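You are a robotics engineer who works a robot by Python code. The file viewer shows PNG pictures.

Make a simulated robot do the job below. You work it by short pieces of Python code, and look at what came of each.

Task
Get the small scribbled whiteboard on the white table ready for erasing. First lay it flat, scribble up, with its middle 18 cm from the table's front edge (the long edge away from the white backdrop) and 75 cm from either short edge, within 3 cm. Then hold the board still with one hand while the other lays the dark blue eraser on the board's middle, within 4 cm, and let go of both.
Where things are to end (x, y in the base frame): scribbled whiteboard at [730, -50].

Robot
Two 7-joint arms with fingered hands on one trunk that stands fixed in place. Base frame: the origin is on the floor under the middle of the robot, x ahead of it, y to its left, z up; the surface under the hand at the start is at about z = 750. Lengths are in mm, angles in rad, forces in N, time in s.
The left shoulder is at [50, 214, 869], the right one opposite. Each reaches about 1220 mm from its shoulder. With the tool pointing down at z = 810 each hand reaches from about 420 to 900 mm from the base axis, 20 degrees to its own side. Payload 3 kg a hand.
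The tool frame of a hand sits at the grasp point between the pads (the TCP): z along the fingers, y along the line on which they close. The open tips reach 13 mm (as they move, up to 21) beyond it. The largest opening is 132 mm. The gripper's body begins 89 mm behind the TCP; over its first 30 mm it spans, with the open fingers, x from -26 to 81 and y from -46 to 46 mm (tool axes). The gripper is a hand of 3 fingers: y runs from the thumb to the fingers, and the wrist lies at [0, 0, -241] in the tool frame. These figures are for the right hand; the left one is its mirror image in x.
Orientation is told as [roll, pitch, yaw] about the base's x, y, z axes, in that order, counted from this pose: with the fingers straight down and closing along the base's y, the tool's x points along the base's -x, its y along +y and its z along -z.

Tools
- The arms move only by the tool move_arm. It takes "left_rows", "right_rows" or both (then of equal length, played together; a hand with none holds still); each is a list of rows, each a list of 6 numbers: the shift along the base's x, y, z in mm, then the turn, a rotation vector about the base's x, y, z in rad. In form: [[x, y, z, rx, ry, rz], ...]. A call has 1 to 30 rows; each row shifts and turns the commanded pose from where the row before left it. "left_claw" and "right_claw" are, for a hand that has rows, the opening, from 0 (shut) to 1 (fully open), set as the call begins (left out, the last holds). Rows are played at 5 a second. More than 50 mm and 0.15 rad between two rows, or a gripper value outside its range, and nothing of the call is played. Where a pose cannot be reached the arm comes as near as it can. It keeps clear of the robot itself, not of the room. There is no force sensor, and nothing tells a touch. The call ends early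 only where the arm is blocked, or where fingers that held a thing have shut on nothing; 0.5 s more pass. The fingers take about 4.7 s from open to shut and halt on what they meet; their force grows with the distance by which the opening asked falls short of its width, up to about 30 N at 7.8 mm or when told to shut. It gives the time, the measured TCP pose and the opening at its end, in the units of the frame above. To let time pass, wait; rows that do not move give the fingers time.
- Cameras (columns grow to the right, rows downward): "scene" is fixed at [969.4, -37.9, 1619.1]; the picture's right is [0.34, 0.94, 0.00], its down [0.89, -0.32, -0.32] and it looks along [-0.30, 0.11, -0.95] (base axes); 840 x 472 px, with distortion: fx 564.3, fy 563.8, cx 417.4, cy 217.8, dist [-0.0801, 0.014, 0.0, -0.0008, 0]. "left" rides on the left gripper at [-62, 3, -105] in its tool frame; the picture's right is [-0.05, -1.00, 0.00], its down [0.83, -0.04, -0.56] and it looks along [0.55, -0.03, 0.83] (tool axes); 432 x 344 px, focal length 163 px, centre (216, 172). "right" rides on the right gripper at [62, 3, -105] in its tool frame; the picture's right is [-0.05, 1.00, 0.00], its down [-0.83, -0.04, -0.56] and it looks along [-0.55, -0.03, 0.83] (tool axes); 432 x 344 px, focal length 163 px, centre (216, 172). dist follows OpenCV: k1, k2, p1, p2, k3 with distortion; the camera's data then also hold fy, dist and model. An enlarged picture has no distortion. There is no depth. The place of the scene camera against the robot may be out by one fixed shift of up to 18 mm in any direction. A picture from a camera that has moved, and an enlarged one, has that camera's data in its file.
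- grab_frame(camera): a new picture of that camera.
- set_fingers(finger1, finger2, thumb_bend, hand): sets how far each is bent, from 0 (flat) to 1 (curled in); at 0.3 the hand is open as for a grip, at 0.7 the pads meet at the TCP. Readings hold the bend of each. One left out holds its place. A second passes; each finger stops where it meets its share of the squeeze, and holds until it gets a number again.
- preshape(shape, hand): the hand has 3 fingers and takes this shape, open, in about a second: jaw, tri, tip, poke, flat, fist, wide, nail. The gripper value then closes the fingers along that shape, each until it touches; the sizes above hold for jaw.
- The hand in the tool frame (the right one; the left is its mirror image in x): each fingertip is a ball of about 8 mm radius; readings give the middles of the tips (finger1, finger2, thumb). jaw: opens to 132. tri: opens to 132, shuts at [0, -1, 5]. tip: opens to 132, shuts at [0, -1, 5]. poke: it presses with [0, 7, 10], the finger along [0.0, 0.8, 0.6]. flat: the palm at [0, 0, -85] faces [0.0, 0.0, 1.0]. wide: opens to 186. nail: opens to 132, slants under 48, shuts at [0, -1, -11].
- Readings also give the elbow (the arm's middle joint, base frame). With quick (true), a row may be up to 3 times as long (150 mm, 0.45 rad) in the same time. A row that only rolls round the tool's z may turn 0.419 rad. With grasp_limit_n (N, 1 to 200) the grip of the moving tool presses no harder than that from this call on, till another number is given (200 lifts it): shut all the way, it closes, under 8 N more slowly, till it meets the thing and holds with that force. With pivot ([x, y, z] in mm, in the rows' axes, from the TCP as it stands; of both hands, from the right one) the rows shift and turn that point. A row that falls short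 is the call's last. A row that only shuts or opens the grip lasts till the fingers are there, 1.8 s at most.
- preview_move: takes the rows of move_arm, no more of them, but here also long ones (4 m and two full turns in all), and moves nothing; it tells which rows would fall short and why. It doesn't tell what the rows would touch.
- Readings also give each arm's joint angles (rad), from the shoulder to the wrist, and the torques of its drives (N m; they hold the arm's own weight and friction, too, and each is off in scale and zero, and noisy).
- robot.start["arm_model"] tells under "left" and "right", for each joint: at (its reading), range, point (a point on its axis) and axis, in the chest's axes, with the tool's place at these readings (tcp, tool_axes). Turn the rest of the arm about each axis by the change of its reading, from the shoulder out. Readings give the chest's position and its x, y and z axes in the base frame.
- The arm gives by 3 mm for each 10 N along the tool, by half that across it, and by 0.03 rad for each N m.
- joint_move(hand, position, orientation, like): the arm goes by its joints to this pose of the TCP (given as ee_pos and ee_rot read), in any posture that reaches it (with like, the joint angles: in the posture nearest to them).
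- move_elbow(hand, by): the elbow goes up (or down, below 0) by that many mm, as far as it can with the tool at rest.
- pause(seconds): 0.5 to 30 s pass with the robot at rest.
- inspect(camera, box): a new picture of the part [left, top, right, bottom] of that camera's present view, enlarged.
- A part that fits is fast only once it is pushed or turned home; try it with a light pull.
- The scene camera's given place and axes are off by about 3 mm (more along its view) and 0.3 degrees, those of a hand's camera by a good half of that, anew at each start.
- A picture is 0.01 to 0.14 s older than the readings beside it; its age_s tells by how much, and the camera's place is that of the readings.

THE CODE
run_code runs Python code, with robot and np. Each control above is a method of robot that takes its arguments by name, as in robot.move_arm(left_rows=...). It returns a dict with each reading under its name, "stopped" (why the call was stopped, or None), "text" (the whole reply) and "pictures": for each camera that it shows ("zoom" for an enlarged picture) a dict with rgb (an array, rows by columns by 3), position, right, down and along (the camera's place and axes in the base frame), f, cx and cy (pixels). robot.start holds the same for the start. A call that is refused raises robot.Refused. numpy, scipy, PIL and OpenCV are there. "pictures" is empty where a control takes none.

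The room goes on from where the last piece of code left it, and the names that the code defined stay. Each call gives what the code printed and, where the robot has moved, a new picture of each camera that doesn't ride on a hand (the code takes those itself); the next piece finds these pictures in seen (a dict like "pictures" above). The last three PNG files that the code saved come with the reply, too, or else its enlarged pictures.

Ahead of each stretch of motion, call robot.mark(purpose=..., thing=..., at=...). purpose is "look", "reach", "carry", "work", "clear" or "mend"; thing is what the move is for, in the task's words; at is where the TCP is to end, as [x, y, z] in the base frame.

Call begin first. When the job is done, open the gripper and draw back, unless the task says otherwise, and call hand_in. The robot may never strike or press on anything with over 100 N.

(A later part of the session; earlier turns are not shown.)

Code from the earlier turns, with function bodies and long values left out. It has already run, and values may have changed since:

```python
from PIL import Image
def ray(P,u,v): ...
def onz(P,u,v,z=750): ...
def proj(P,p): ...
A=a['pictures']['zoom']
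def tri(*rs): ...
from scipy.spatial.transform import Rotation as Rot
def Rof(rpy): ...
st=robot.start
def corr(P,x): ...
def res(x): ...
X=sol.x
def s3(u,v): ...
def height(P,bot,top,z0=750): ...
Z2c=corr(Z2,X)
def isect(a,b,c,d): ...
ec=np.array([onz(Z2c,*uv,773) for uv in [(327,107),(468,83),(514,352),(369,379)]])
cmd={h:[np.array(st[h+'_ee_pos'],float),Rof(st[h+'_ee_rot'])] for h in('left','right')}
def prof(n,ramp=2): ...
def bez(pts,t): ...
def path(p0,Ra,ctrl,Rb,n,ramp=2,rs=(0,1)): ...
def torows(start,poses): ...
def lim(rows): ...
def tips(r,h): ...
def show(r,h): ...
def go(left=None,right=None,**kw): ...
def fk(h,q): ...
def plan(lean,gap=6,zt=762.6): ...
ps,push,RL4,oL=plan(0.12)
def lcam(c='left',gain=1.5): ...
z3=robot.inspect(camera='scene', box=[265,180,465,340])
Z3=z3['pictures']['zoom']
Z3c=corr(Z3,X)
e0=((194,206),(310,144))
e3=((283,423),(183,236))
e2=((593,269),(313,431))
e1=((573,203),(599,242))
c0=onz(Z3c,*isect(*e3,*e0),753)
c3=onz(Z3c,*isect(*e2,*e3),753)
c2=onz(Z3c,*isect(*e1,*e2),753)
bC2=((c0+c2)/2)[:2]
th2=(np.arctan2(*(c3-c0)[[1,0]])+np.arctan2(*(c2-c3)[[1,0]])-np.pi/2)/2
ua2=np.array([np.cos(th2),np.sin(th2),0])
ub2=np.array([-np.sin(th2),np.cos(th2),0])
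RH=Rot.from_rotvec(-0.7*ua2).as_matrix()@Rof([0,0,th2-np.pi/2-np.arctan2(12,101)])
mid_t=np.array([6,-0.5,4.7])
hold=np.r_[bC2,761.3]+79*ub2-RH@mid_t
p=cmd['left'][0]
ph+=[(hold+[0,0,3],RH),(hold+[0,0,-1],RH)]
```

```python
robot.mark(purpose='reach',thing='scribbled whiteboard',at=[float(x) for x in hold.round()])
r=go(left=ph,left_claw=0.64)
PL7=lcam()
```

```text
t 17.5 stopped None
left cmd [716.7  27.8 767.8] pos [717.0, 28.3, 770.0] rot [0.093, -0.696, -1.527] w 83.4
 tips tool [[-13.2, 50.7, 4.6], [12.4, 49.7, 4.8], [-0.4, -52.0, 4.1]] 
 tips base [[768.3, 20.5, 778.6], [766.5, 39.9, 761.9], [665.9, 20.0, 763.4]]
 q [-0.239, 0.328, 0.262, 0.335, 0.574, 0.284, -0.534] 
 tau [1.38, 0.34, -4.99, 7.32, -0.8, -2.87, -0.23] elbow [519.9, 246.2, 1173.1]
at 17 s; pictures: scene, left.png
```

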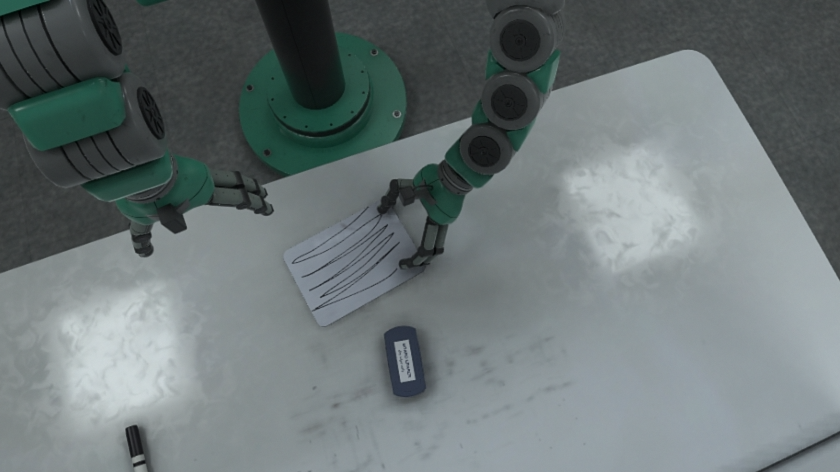

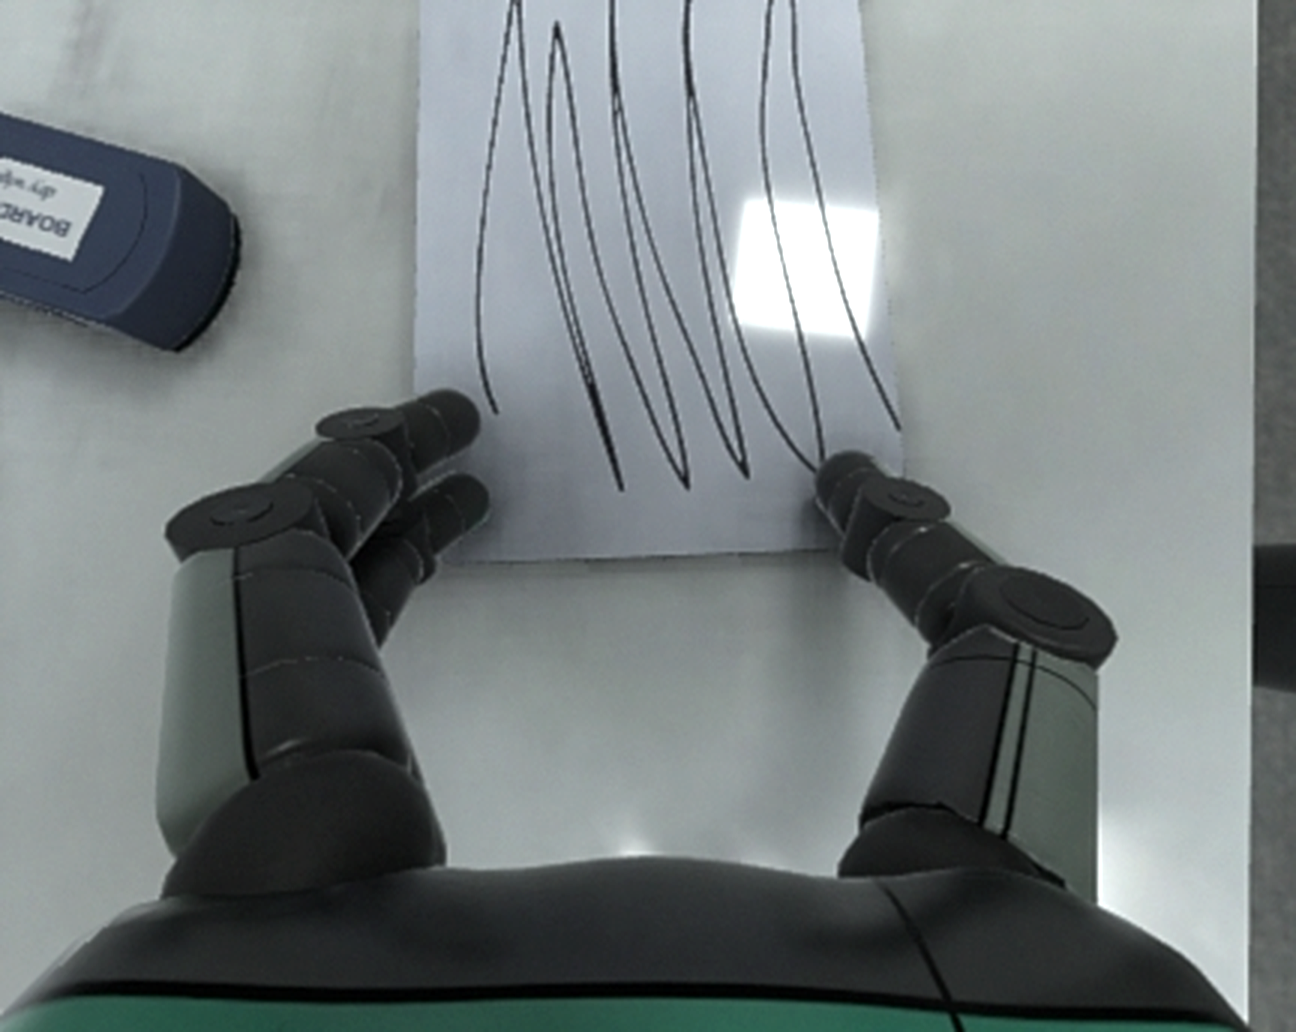

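```python
m=robot.inspect(camera='left', box=[0,35,100,120]);M=m['pictures']['zoom']
Image.fromarray(M['rgb']).resize((1296,1032),Image.LANCZOS).point(lambda v:min(255,v*1.8)).save('m.png')
print(tri(ray(PL7,*s3(104,184)),ray(A,221,131),ray(Z2c,372,144)),tri(ray(PL7,*s3(73,261)),ray(A,276,140),ray(Z2c,436,133)))
print(height(PL7,s3(178,351),s3(108,325)))
eC=ec.mean(0)
def reach(pitch,back=2):
    R=Rof([0,pitch,-0.17]);g=np.array([eC[0]-back*.985,eC[1]+back*.17,761.2+12*np.sin(-pitch)])-R@[0,0,5]
    ps=path(*cmd['right'],[(800,-130,960),g+[-15,2,120],g+[-3,0.5,40]],R,11,rs=(0,.8))
    return ps,[(g+[-1.5,.2,z],R) for z in(26,13)]+[(g+[0,0,4],R),(g,R)],R,g
for pitch in (-0.22,-0.26,-0.3,-0.34):
    a_,b_,R,g=reach(pitch);print(pitch,g,lim(torows(cmd['right'],a_)),robot.preview_move(right_rows=torows(cmd['right'],a_+b_))['text'])
```

```text
(array([877.2, -31.5, 773.9]), [3.1, 1.6, 1.7]) (array([881.3,  -9.6, 772.9]), [2.9, 1.8, 1.3])
(array([868.8,   2.3, 750. ]), array([869.2,   3.6, 768.5]))
-0.22 [906.6 -23.7 768.7] (np.float64(38.9), np.float64(0.046)) right hand would fall short: row 10 (row 10: the arm can't take that pose from this posture; short by 26.0 mm and 0.0 rad; no clear posture reaches the last pose from here; it does with the tool turned by [0.244, -0.035, 0.052] rad about the base axes)
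right fingertips at the last pose, as now bent (base frame): [[909.0, 52.0, 762.0], [933.0, 48.0, 767.0], [896.0, -97.0, 766.0]]
-0.26 [906.4 -23.6 769.1] (np.float64(38.8), np.float64(0.05)) every row is in reach
right fingertips at the last pose, as now bent (base frame): [[910.0, 52.0, 762.0], [933.0, 48.0, 768.0], [896.0, -97.0, 766.0]]
-0.3 [906.3 -23.6 769.5] (np.float64(38.8), np.float64(0.054)) every row is in reach
right fingertips at the last pose, as now bent (base frame): [[910.0, 52.0, 762.0], [932.0, 48.0, 769.0], [895.0, -97.0, 767.0]]
-0.34 [906.1 -23.6 769.9] (np.float64(38.8), np.float64(0.059)) every row is in reach
right fingertips at the last pose, as now bent (base frame): [[910.0, 51.0, 762.0], [932.0, 48.0, 770.0], [895.0, -97.0, 767.0]]
at 17 s; pictures: scene, m.png
```

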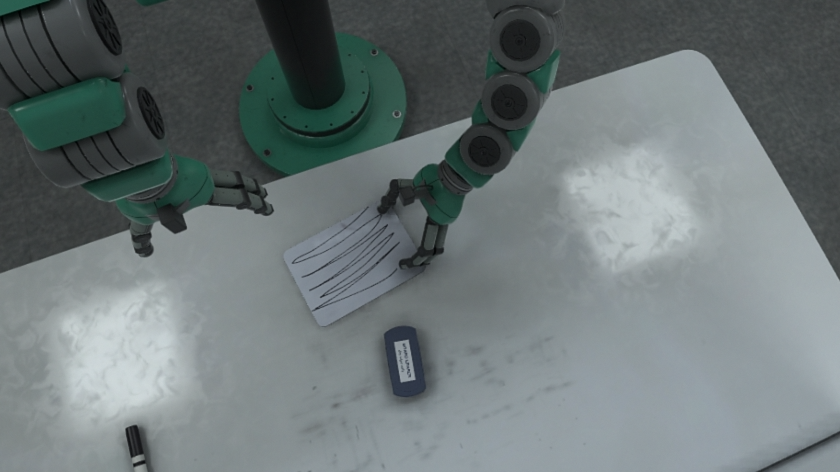

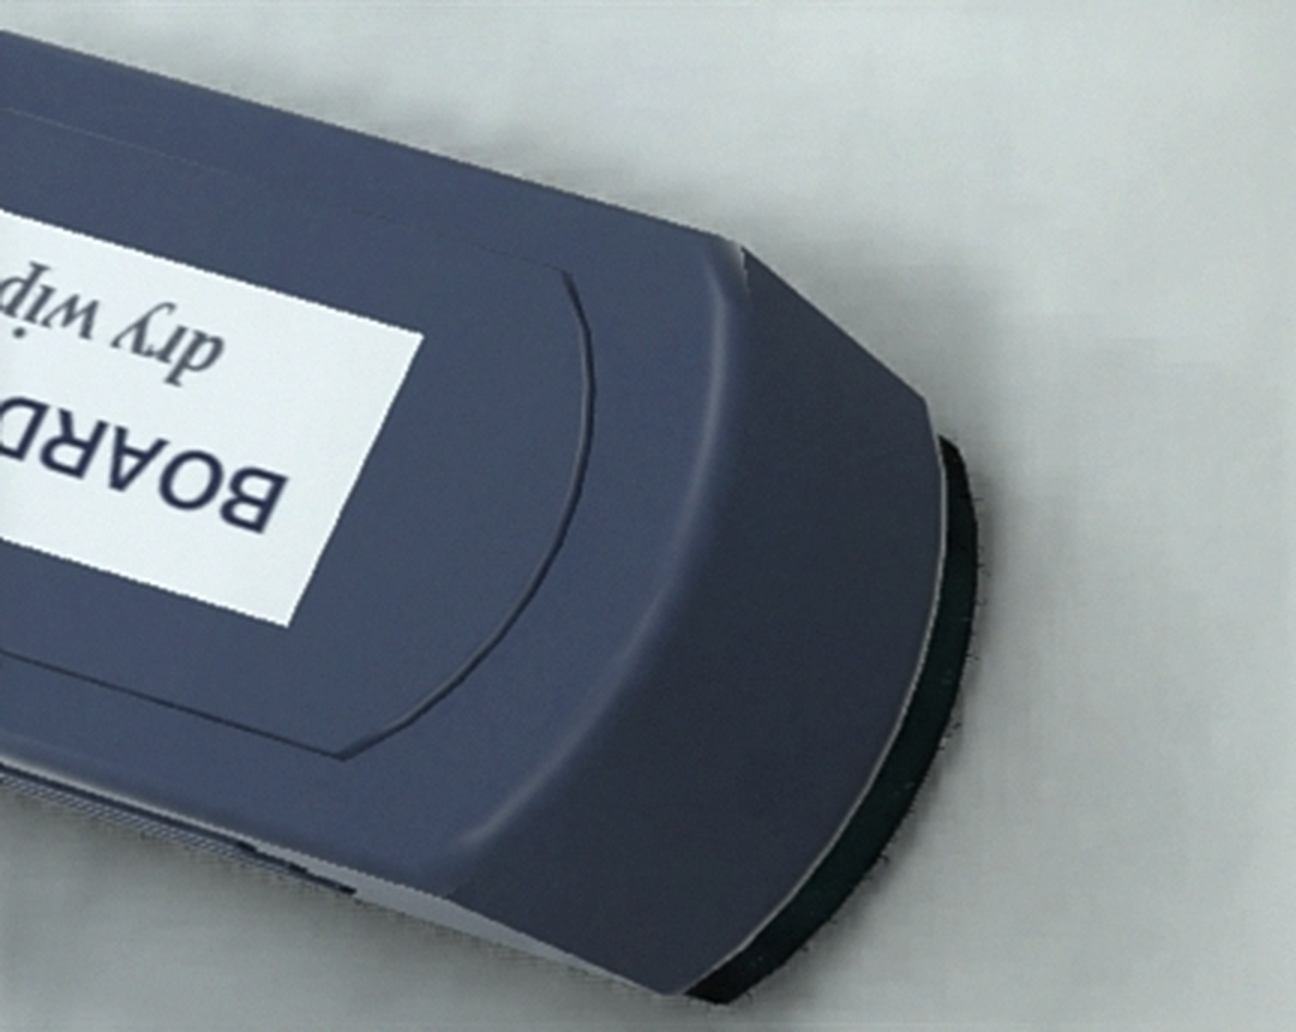

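```python
a_,b_,RR1,gR=reach(-0.28)
robot.mark(purpose='reach',thing='dark blue eraser',at=[float(x) for x in gR.round()])
r=go(right=a_,right_claw=0.56)
show(r,'left')
PR1=lcam('right')
print([proj(PR1,e)*3+1 for e in ec])
```

```text
t 20.1 stopped None
right cmd [903.3 -23.1 809.3] pos [904.3, -22.5, 813.4] rot [-0.003, -0.283, -0.166] w 74.3
 tips tool [[12.3, 44.9, 5.4], [-12.0, 44.8, 5.1], [0.0, -46.5, 2.8]] 
 tips base [[901.6, 23.5, 804.7], [924.5, 19.5, 811.7], [897.3, -68.5, 810.8]]
 q [-0.075, 0.511, -0.131, -0.04, -0.127, 0.506, -1.077] 
 tau [-0.64, -15.09, 0.68, -9.63, -0.32, 0.45, -0.08] elbow [586.4, -85.7, 1095.8]
t 20.1 stopped None
left cmd [716.7  27.8 767.8] pos [717.0, 28.7, 770.0] rot [0.094, -0.698, -1.53] w 83.7
 tips tool [[-13.2, 50.7, 4.6], [12.4, 49.7, 4.8], [0.1, -51.3, 4.7]] 
 tips base [[768.3, 20.8, 778.6], [766.5, 40.2, 761.9], [666.7, 20.6, 762.7]]
 q [-0.237, 0.328, 0.262, 0.335, 0.574, 0.284, -0.534] 
 tau [1.48, -0.2, -5.02, 6.51, -0.71, -3.25, -0.21] elbow [519.9, 246.2, 1173.1]
[array([530.2, 265.6]), array([735.5, 256.3]), array([713.7, 506.2]), array([584.9, 511.4])]
at 20 s; pictures: scene, right.png
```

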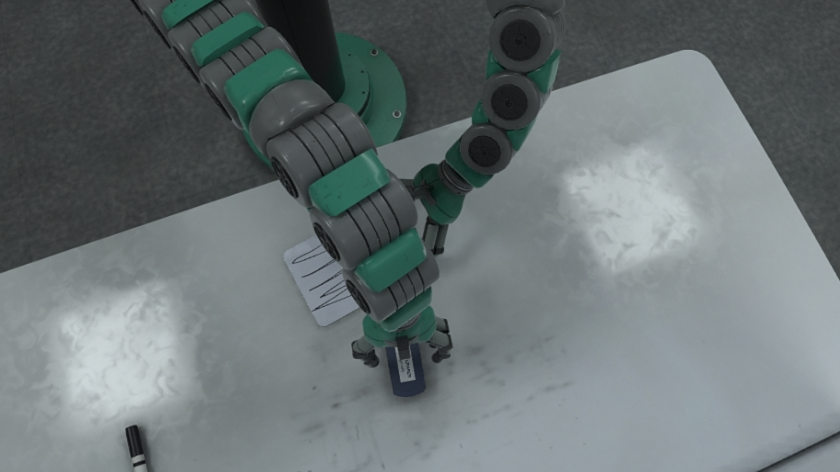

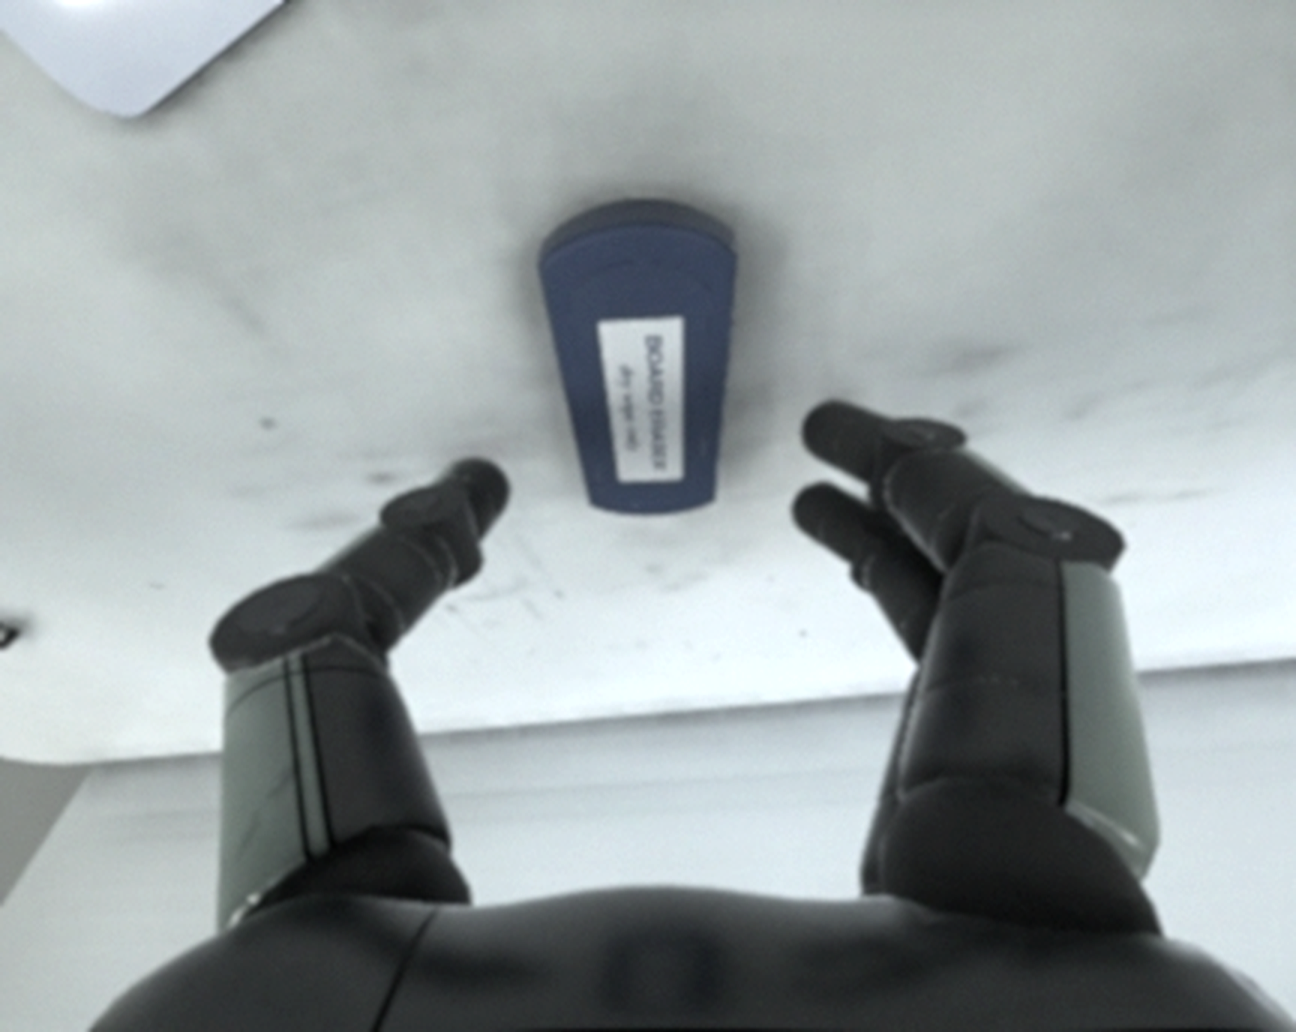

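```python
q=robot.grab_frame(camera='right');print(q['text']);print(q.keys())
for P in (P0right,PR1,q['pictures']['right']): print(P['position'])
camt=Rof(st['right_ee_rot']).T@(P0right['position']-st['right_ee_pos']);print(camt, q['pictures']['right']['position']-RR1@camt)
print([onz(PR1,*s3(*uv),774) for uv in [(599,322),(682,317),(681,480),(619,481)]])
```

```text
taken
dict_keys(['stopped', 'text', 'taken', 'pictures'])
[ 635.9 -202.6 1111.9]
[817.4  -3.6 894.4]
[817.4  -3.6 894.4]
[  60.9    3.2 -105.5] [903.3 -21.6 809.8]
[array([877.9, -28.5, 774. ]), array([881.3,  -7.3, 774. ]), array([940.3, -17.4, 774. ]), array([935.8, -38.7, 774. ])]
at 20 s; pictures: none, as the robot has not moved
```

```python
r=go(right=b_)
if r['stopped'] is None and abs(r['right_ee_pos'][2]-gR[2])<2.5:
    r=go(right=[b_[-1]],right_claw=0.0,grasp_limit_n=12)
rG=r
PR2=lcam('right');PL8=lcam('left')
```

```text
t 21.3 stopped None
right cmd [906.3 -23.6 769.3] pos [907.6, -22.2, 771.4] rot [-0.003, -0.283, -0.166] w 74.3
 tips tool [[12.3, 44.9, 5.4], [-12.0, 44.8, 5.1], [0.0, -46.5, 2.8]] 
 tips base [[904.9, 23.8, 762.7], [927.8, 19.8, 769.7], [900.6, -68.2, 768.8]]
 q [-0.073, 0.525, -0.133, -0.031, -0.14, 0.48, -1.066] 
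 tau [0.87, -15.62, 0.81, -7.39, -0.16, -0.04, 0.09] elbow [588.2, -83.5, 1066.4]
t 23.2 stopped None
right cmd [906.3 -23.6 769.3] pos [907.8, -22.3, 771.8] rot [-0.001, -0.284, -0.166] w 45.1
 tips tool [[12.3, 31.2, 4.8], [-12.5, 31.0, 4.9], [0.5, -30.4, 4.2]] 
 tips base [[902.6, 10.2, 763.7], [926.1, 6.1, 770.6], [903.5, -52.4, 767.7]]
 q [-0.073, 0.525, -0.133, -0.03, -0.14, 0.48, -1.065] 
 tau [0.02, -17.8, 0.82, -6.6, -0.09, -0.25, 0.05] elbow [588.0, -84.8, 1067.5]
at 23 s; pictures: scene, right.png, left.png
```

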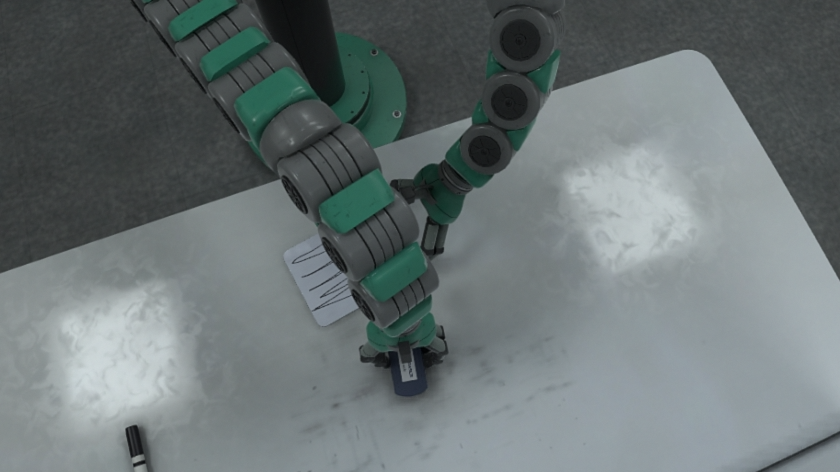

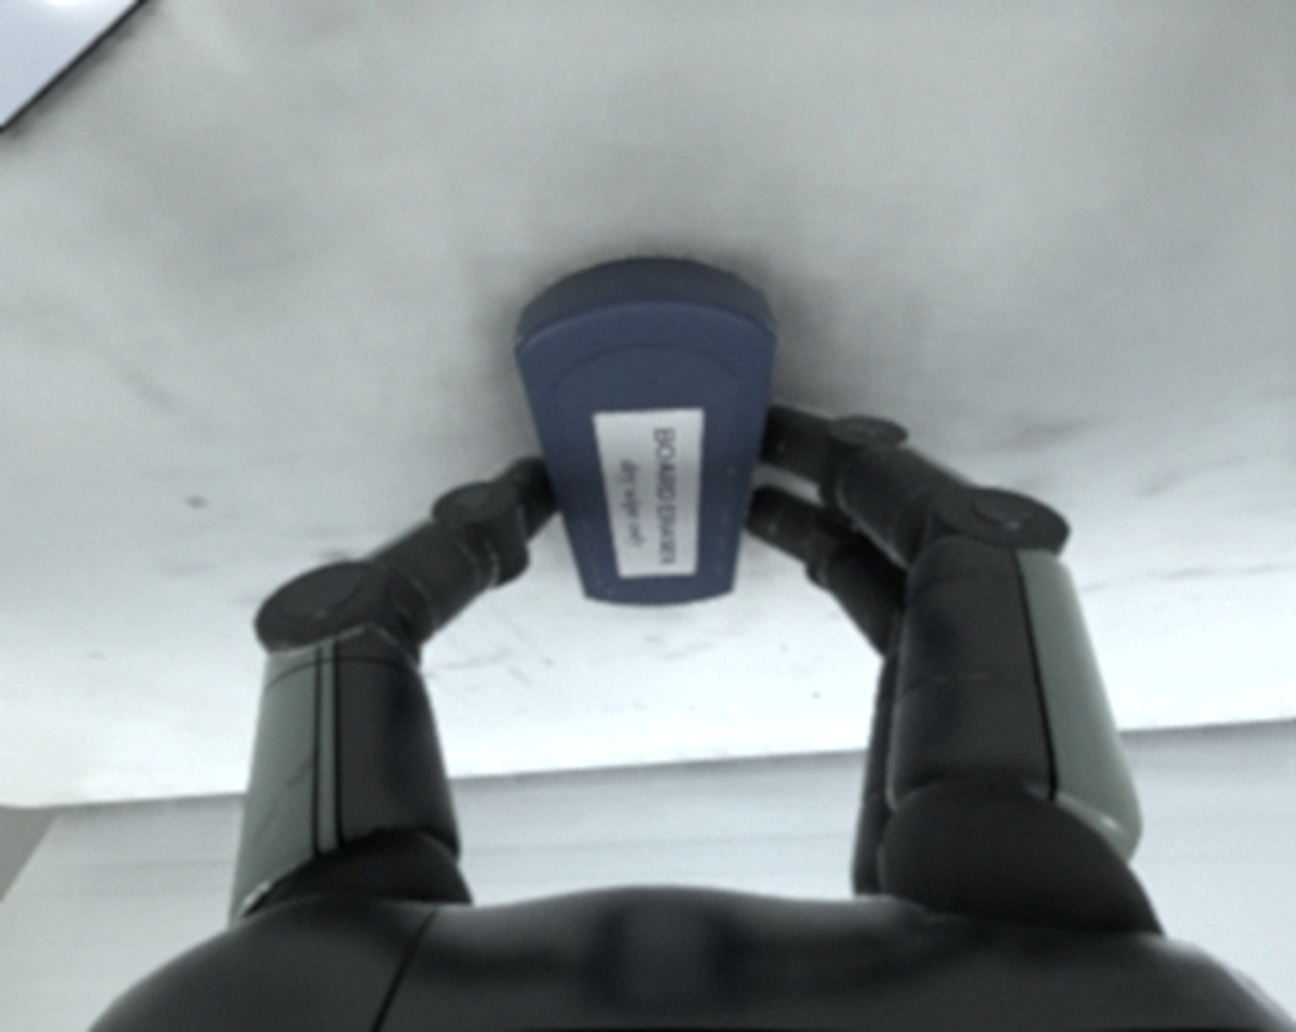

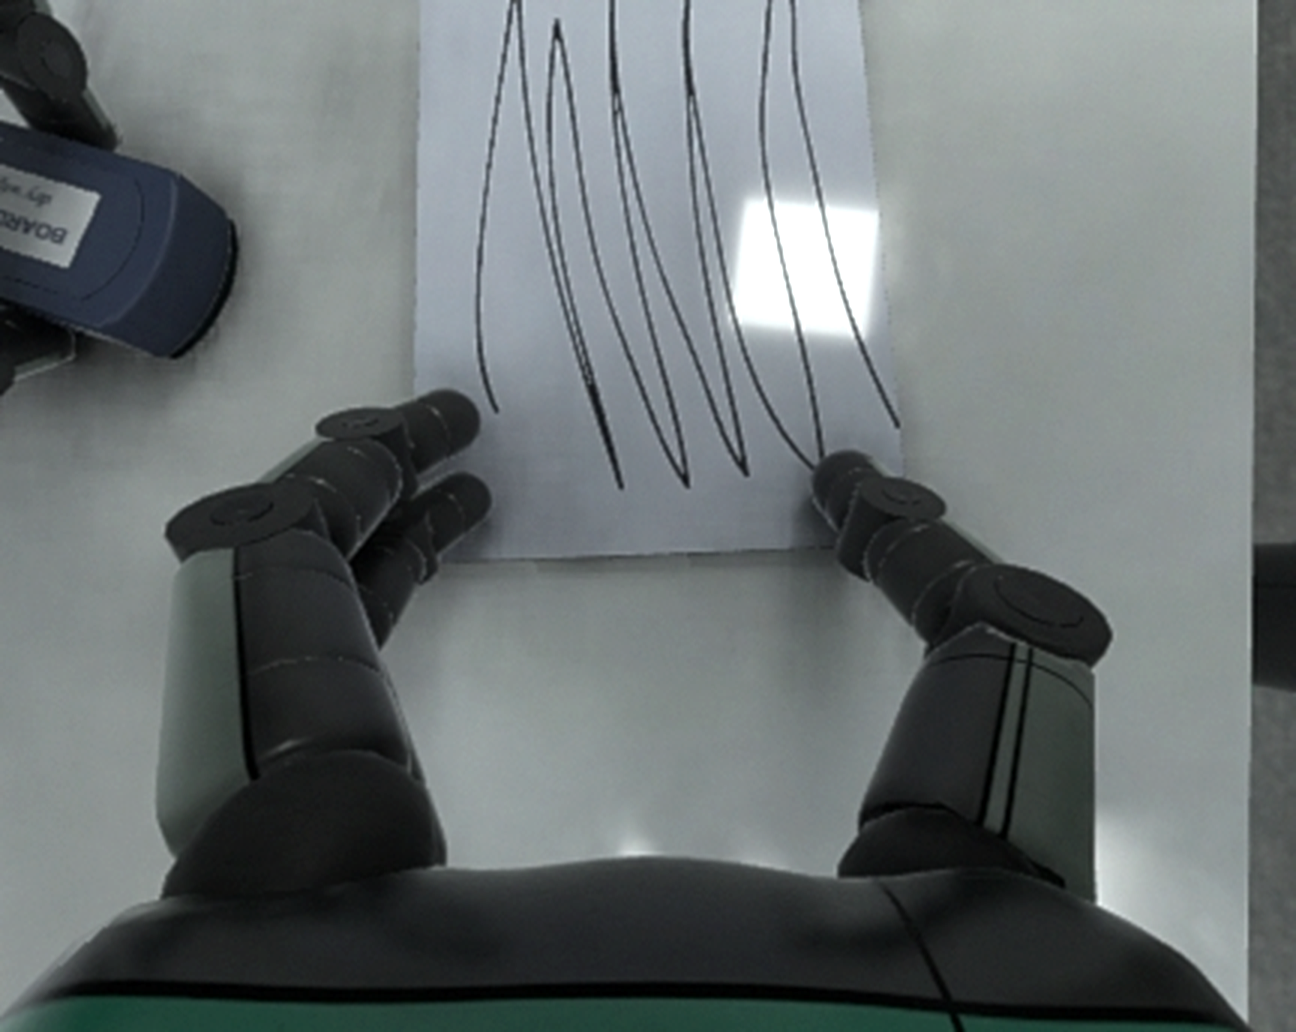

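```python
eNow=np.mean([onz(PR2,*s3(*uv),774) for uv in [(593,412),(703,409),(695,574),(619,578)]],0);print('eraser',eNow)
dyaw=th2+0.17;Rz=Rot.from_rotvec([0,0,dyaw]).as_matrix();RR2=Rz@RR1
rel=gR-np.r_[eNow[:2],750]
put=np.r_[bC2,753.3]+Rz@rel;print('put',put)
pc=[(gR+[-1,0,8],RR1),(gR+[-4,-2,20],RR1)]
pc+=path(*pc[-1],[(880,-60,825),(770,-85,830),put+[0,0,14]],RR2,10)
def spheres(p,R,h,w):
    s=1 if h=='right' else -1;o=[]
    for x,sg in((12,1),(-12,1),(0,-1)):
        ch=[(w/2+8,5),(w/2+24,-10),(w/4+54,-40),(38,-85)]
        for a,b in zip(ch,ch[1:]):
            for t in(0,.33,.66):o.append(([x,sg*(a[0]*(1-t)+b[0]*t),a[1]*(1-t)+b[1]*t],12))
    o+=[([s*64,3,-110],22),([-s*60,0,-130],18),([0,22,-108],30),([0,-22,-108],30),([0,0,-150],38),([0,0,-200],55),([0,0,-241],62)]
    return np.array([p+R@np.array(c) for c,_ in o]),np.array([r for _,r in o])
def clear(lp,rp,wl=84,wr=46):
    a,ra=spheres(*lp,'left',wl);b,rb=spheres(*rp,'right',wr)
    return round(float((np.linalg.norm(a[:,None]-b[None],axis=2)-ra[:,None]-rb[None]).min()),1)
cl=[clear(cmd['left'],x) for x in pc+[(put,RR2)]];print(cl,clear(cmd['left'],(put,RR2),wr=70),lim(torows(cmd['right'],pc)))
tx=robot.preview_move(right_rows=torows(cmd['right'],pc+[(put,RR2)]))['text'];print(tx)
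if tx.startswith('every row') and min(cl)>8:
    robot.mark(purpose='carry',thing='dark blue eraser',at=[float(x) for x in put.round()])
    r=go(right=pc);show(r,'left')
    PR3=lcam('right');PL9=lcam('left')
```

```text
eraser [912.5 -22.7 774. ]
put [726.2 -51.2 772.6]
[49.0, 57.6, 64.5, 69.3, 55.8, 45.5, 40.7, 37.9, 36.7, 30.2, 28.2, 27.9, 23.8] 17.2 (np.float64(25.4), np.float64(0.045))
every row is in reach
right fingertips at the last pose, as now bent (base frame): [[711.0, -22.0, 765.0], [734.0, -18.0, 772.0], [734.0, -81.0, 770.0]]
t 26.3 stopped stopped in row 10 (right hand): the held thing left the tool; the commanded pose is now the measured one
right cmd [726.2 -51.2 786.6] pos [751.1, -60.4, 804.1] rot [-0.001, -0.28, 0.127] w 5.5
 tips tool [[11.8, 9.9, 4.5], [-11.7, 10.2, 5.3], [0.0, -12.7, 3.6]] 
 tips base [[739.8, -51.9, 796.5], [762.4, -48.7, 802.2], [753.7, -72.9, 800.7]]
 q [-0.08, 0.284, -0.138, 0.335, 0.209, 0.22, -1.531] 
 tau [-0.35, -14.88, 2.74, -4.09, 0.14, -0.02, 0.01] elbow [487.9, -101.4, 1243.8]
t 26.3 stopped stopped in row 10 (right hand): the held thing left the tool; the commanded pose is now the measured one
left cmd [716.7  27.8 767.8] pos [716.8, 30.1, 770.2] rot [0.094, -0.698, -1.528] w 83.9
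 tips tool [[-13.2, 50.7, 4.6], [12.4, 49.7, 4.8], [0.3, -49.6, 3.8]] 
 tips base [[768.1, 22.3, 778.8], [766.3, 41.7, 762.1], [668.0, 22.8, 763.5]]
 q [-0.237, 0.328, 0.262, 0.335, 0.572, 0.284, -0.534] 
 tau [0.47, -16.27, -4.72, -0.46, 0.74, 0.28, -0.09] elbow [519.9, 246.2, 1173.1]
at 26 s; pictures: scene, right.png, left.png
```

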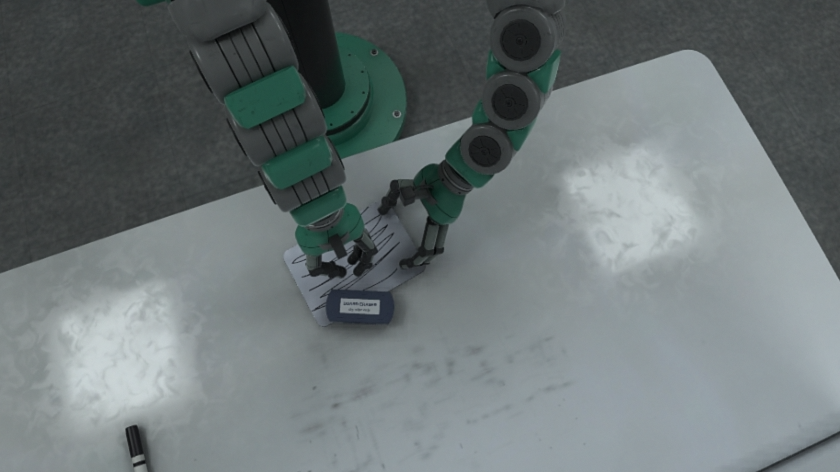

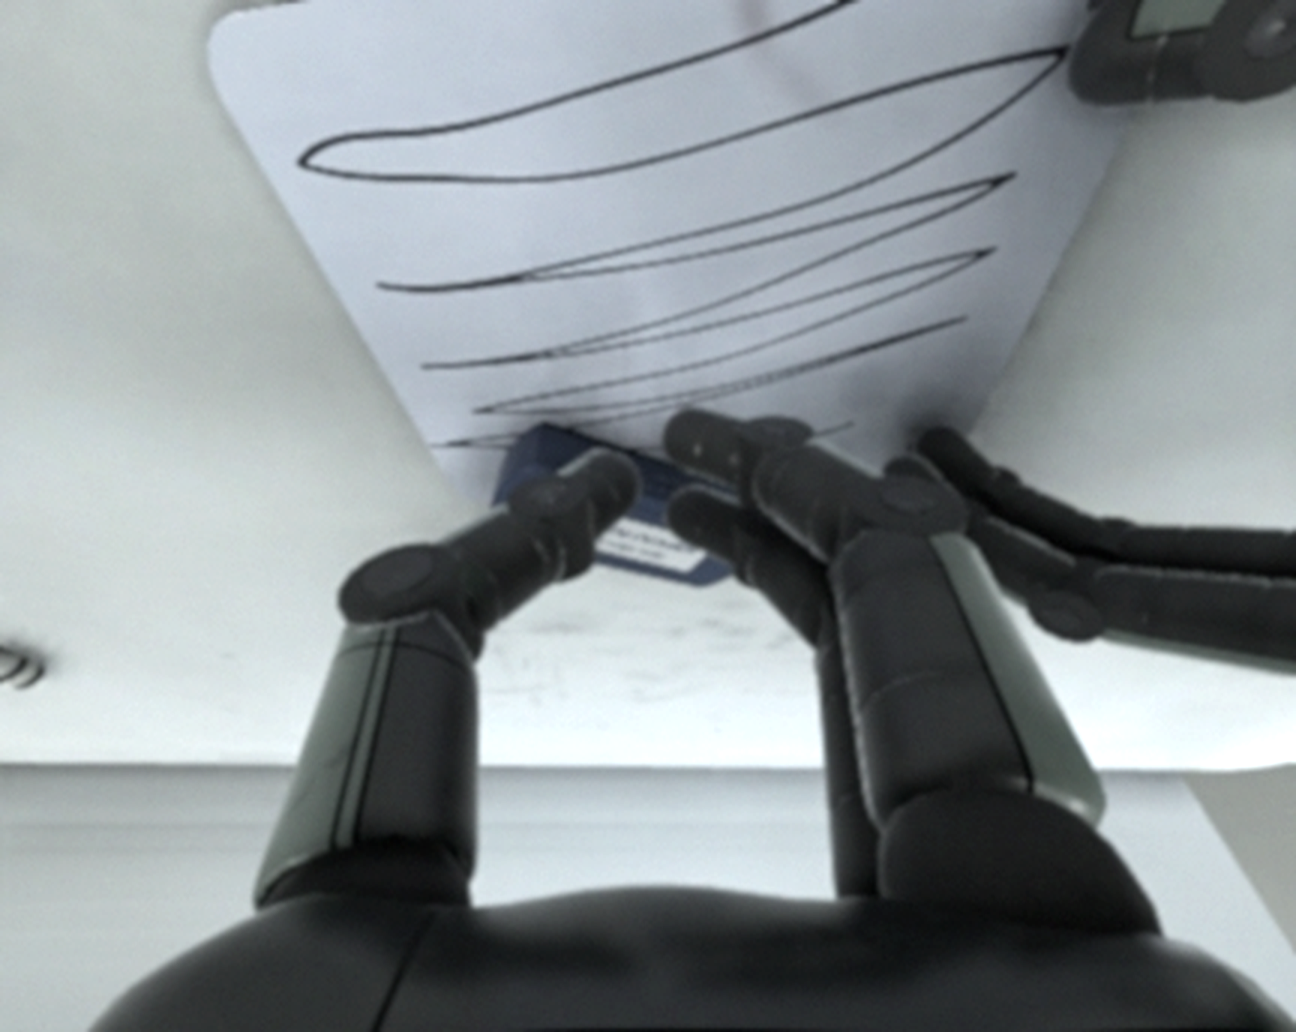

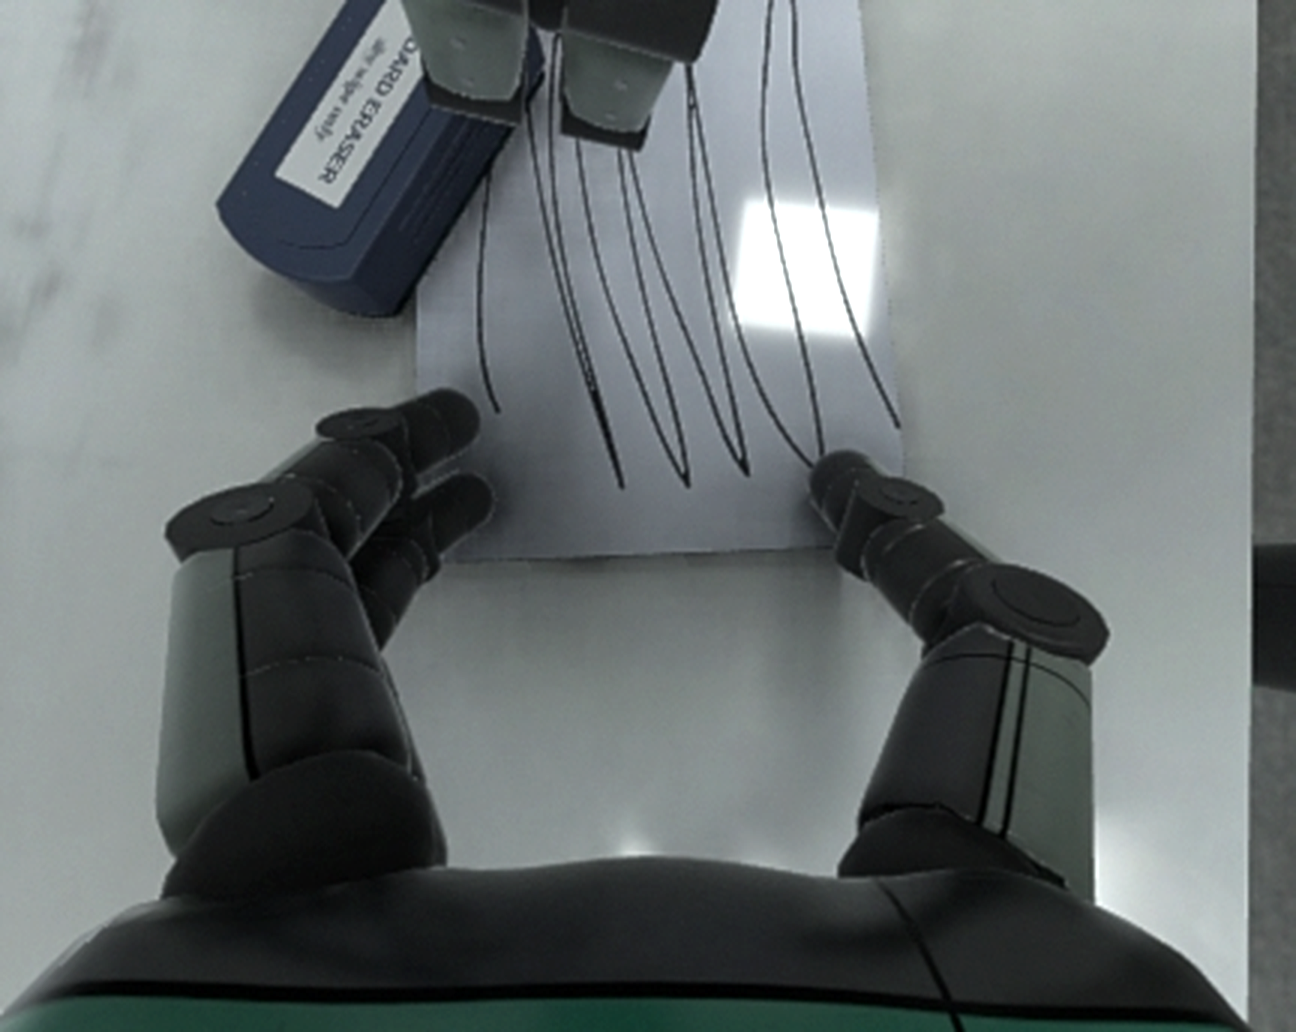

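```python
rD=r
for h in('left','right'): cmd[h]=[np.array(r[h+'_ee_pos'],float),Rof(r[h+'_ee_rot'])]
z4=robot.inspect(camera='scene', box=[300,270,420,340]);Z4=z4['pictures']['zoom']
Image.fromarray(Z4['rgb']).resize((1680,950),Image.LANCZOS).point(lambda v:min(255,v*1.7)).save('z4.png')
m2=robot.inspect(camera='left', box=[55,0,200,115]);M2=m2['pictures']['zoom']
Image.fromarray(M2['rgb']).resize((1296,1032),Image.LANCZOS).point(lambda v:min(255,v*2.2)).save('m2.png')
m3=robot.inspect(camera='right', box=[155,125,255,205]);M3=m3['pictures']['zoom']
Image.fromarray(M3['rgb']).resize((1296,1032),Image.LANCZOS).point(lambda v:min(255,v*2)).save('m3.png')
```

```text
at 26 s; pictures: z4.png, m2.png, m3.png
```

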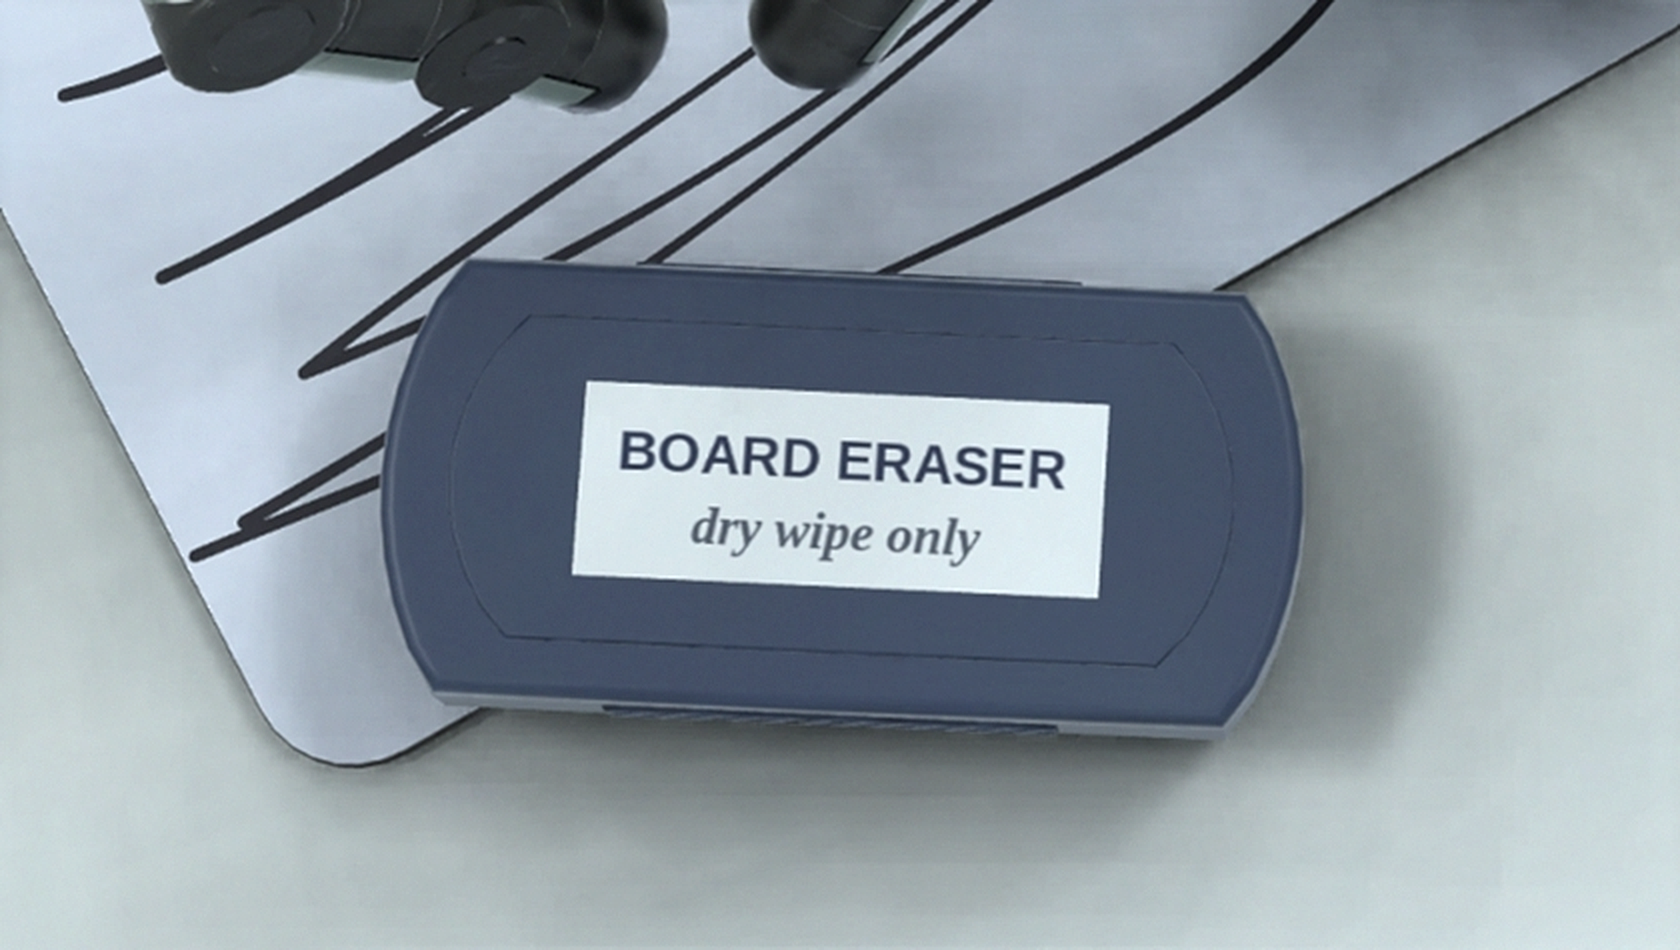

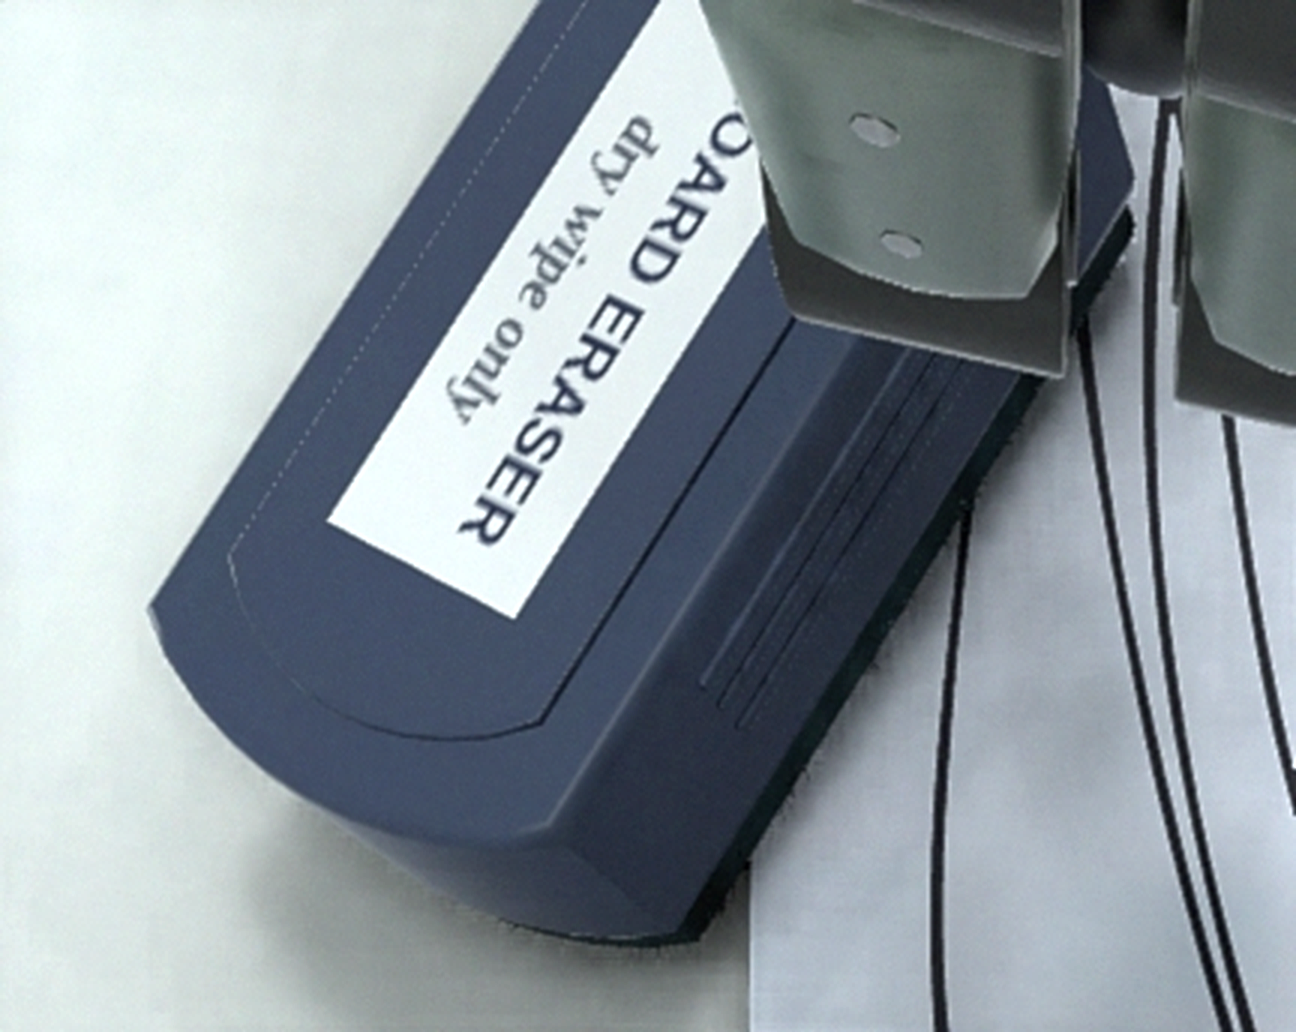

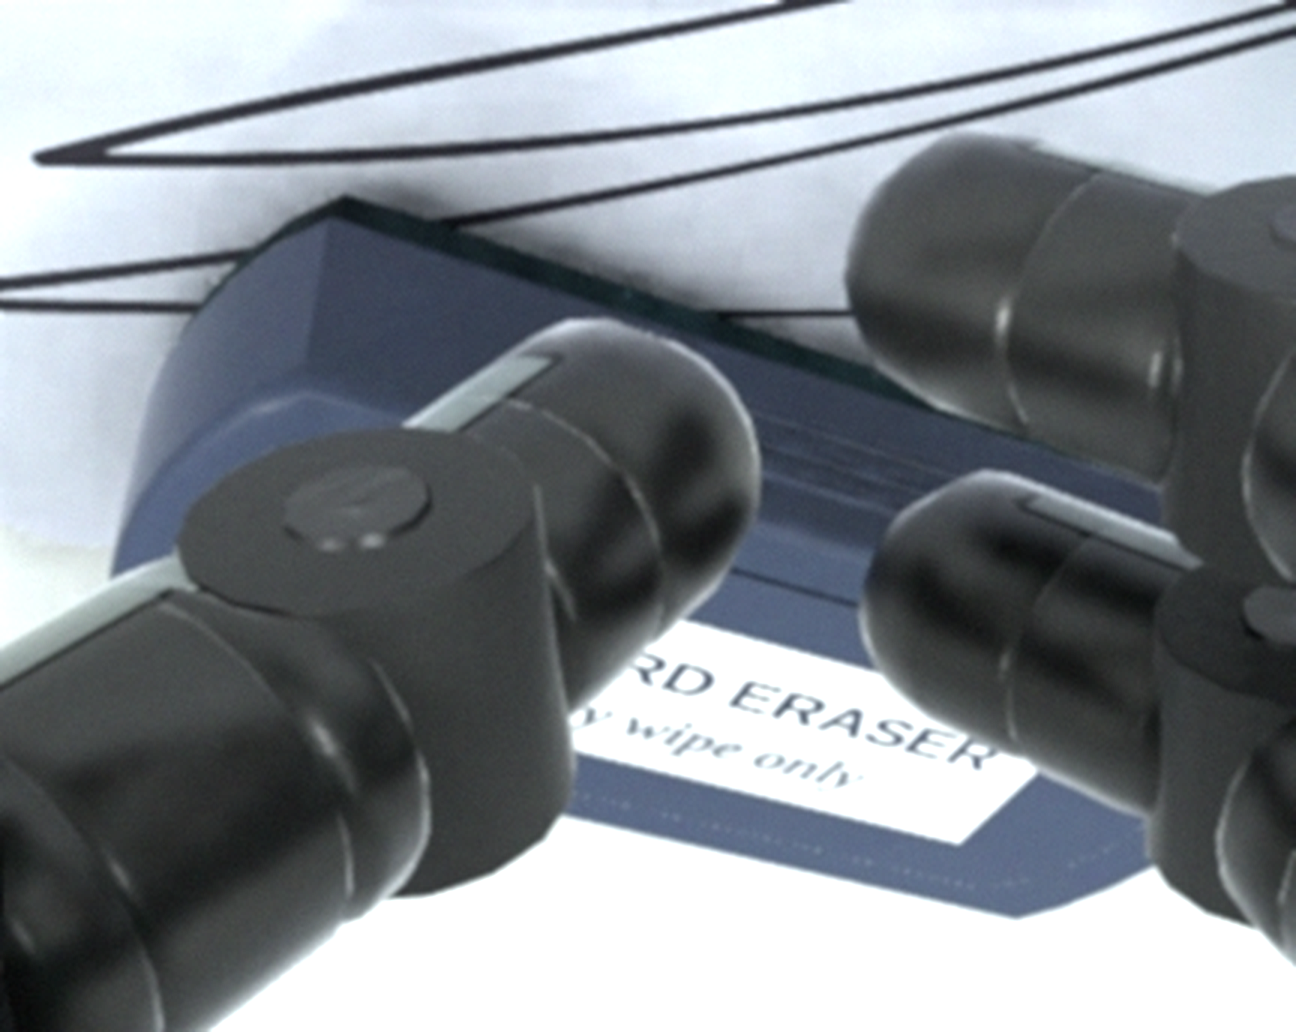

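```python
def s2(u,v): return ((u+.5)/2-.5,(v+.5)/2-.5)
Z4c=corr(Z4,X)
print(tri(ray(Z4c,*s2(1098,598)),ray(M2,*s3(327,519)),ray(M3,*s3(961,844))),tri(ray(Z4c,*s2(1110,405)),ray(M2,*s3(516,620))))
print(height(M3,s3(346,196),s3(305,390),753.3))
lab=np.array([onz(Z4c,*s2(*uv),777) for uv in[(587,380),(1110,405),(1098,598),(572,574)]])
e2C=lab.mean(0);d_=lab[1]-lab[0]+lab[2]-lab[3];eyaw=np.arctan2(d_[1],d_[0]);print(lab,e2C,eyaw,(e2C[:2]-bC2)@ua2[:2],(e2C[:2]-bC2)@ub2[:2])
print('right cam',onz(M3,*s3(961,844),777),'left cam',onz(M2,*s3(327,519),777))
RR3=Rof([0,0,eyaw]);g2=np.r_[e2C[:2],768.7]
pm=path(*cmd['right'],[(780,-68,818),g2+[0,0,36]],RR3,12)
print(lim(torows(cmd['right'],pm)),[clear(cmd['left'],x,wr=78) for x in pm+[(g2,RR3)]],clear(cmd['left'],(np.r_[bC2,769],RR3),wr=78))
print(robot.preview_move(right_rows=torows(cmd['right'],pm+[(g2,RR3),(np.r_[bC2,785],RR3),(np.r_[bC2,769],RR3)]))['text'])
```

```text
(array([829.2, -39.6, 774.5]), [2.0, 3.3, 1.9]) (array([808.7, -31.9, 772.8]), [2.2, 2.2])
(array([774.2, -95.6, 753.3]), array([774.1, -95.9, 775.8]))
[[787.8 -85.5 777. ]
 [810.7 -30.  777. ]
 [831.2 -38.3 777. ]
 [808.4 -93.7 777. ]] [809.5 -61.9 777. ] 1.1801472940507867 73.87579323957033 -28.275827080132526
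right cam [828.9 -39.6 777. ] left cam [822.8 -38.3 777. ]
(np.float64(6.1), np.float64(0.109)) [20.2, 21.3, 23.0, 24.5, 26.0, 27.5, 29.0, 30.6, 32.2, 34.0, 35.3, 36.1, 27.0] 15.8
every row is in reach
right fingertips at the last pose, as now bent (base frame): [[718.0, -56.0, 764.0], [727.0, -34.0, 764.0], [743.0, -54.0, 765.0]]
at 26 s; pictures: scene
```

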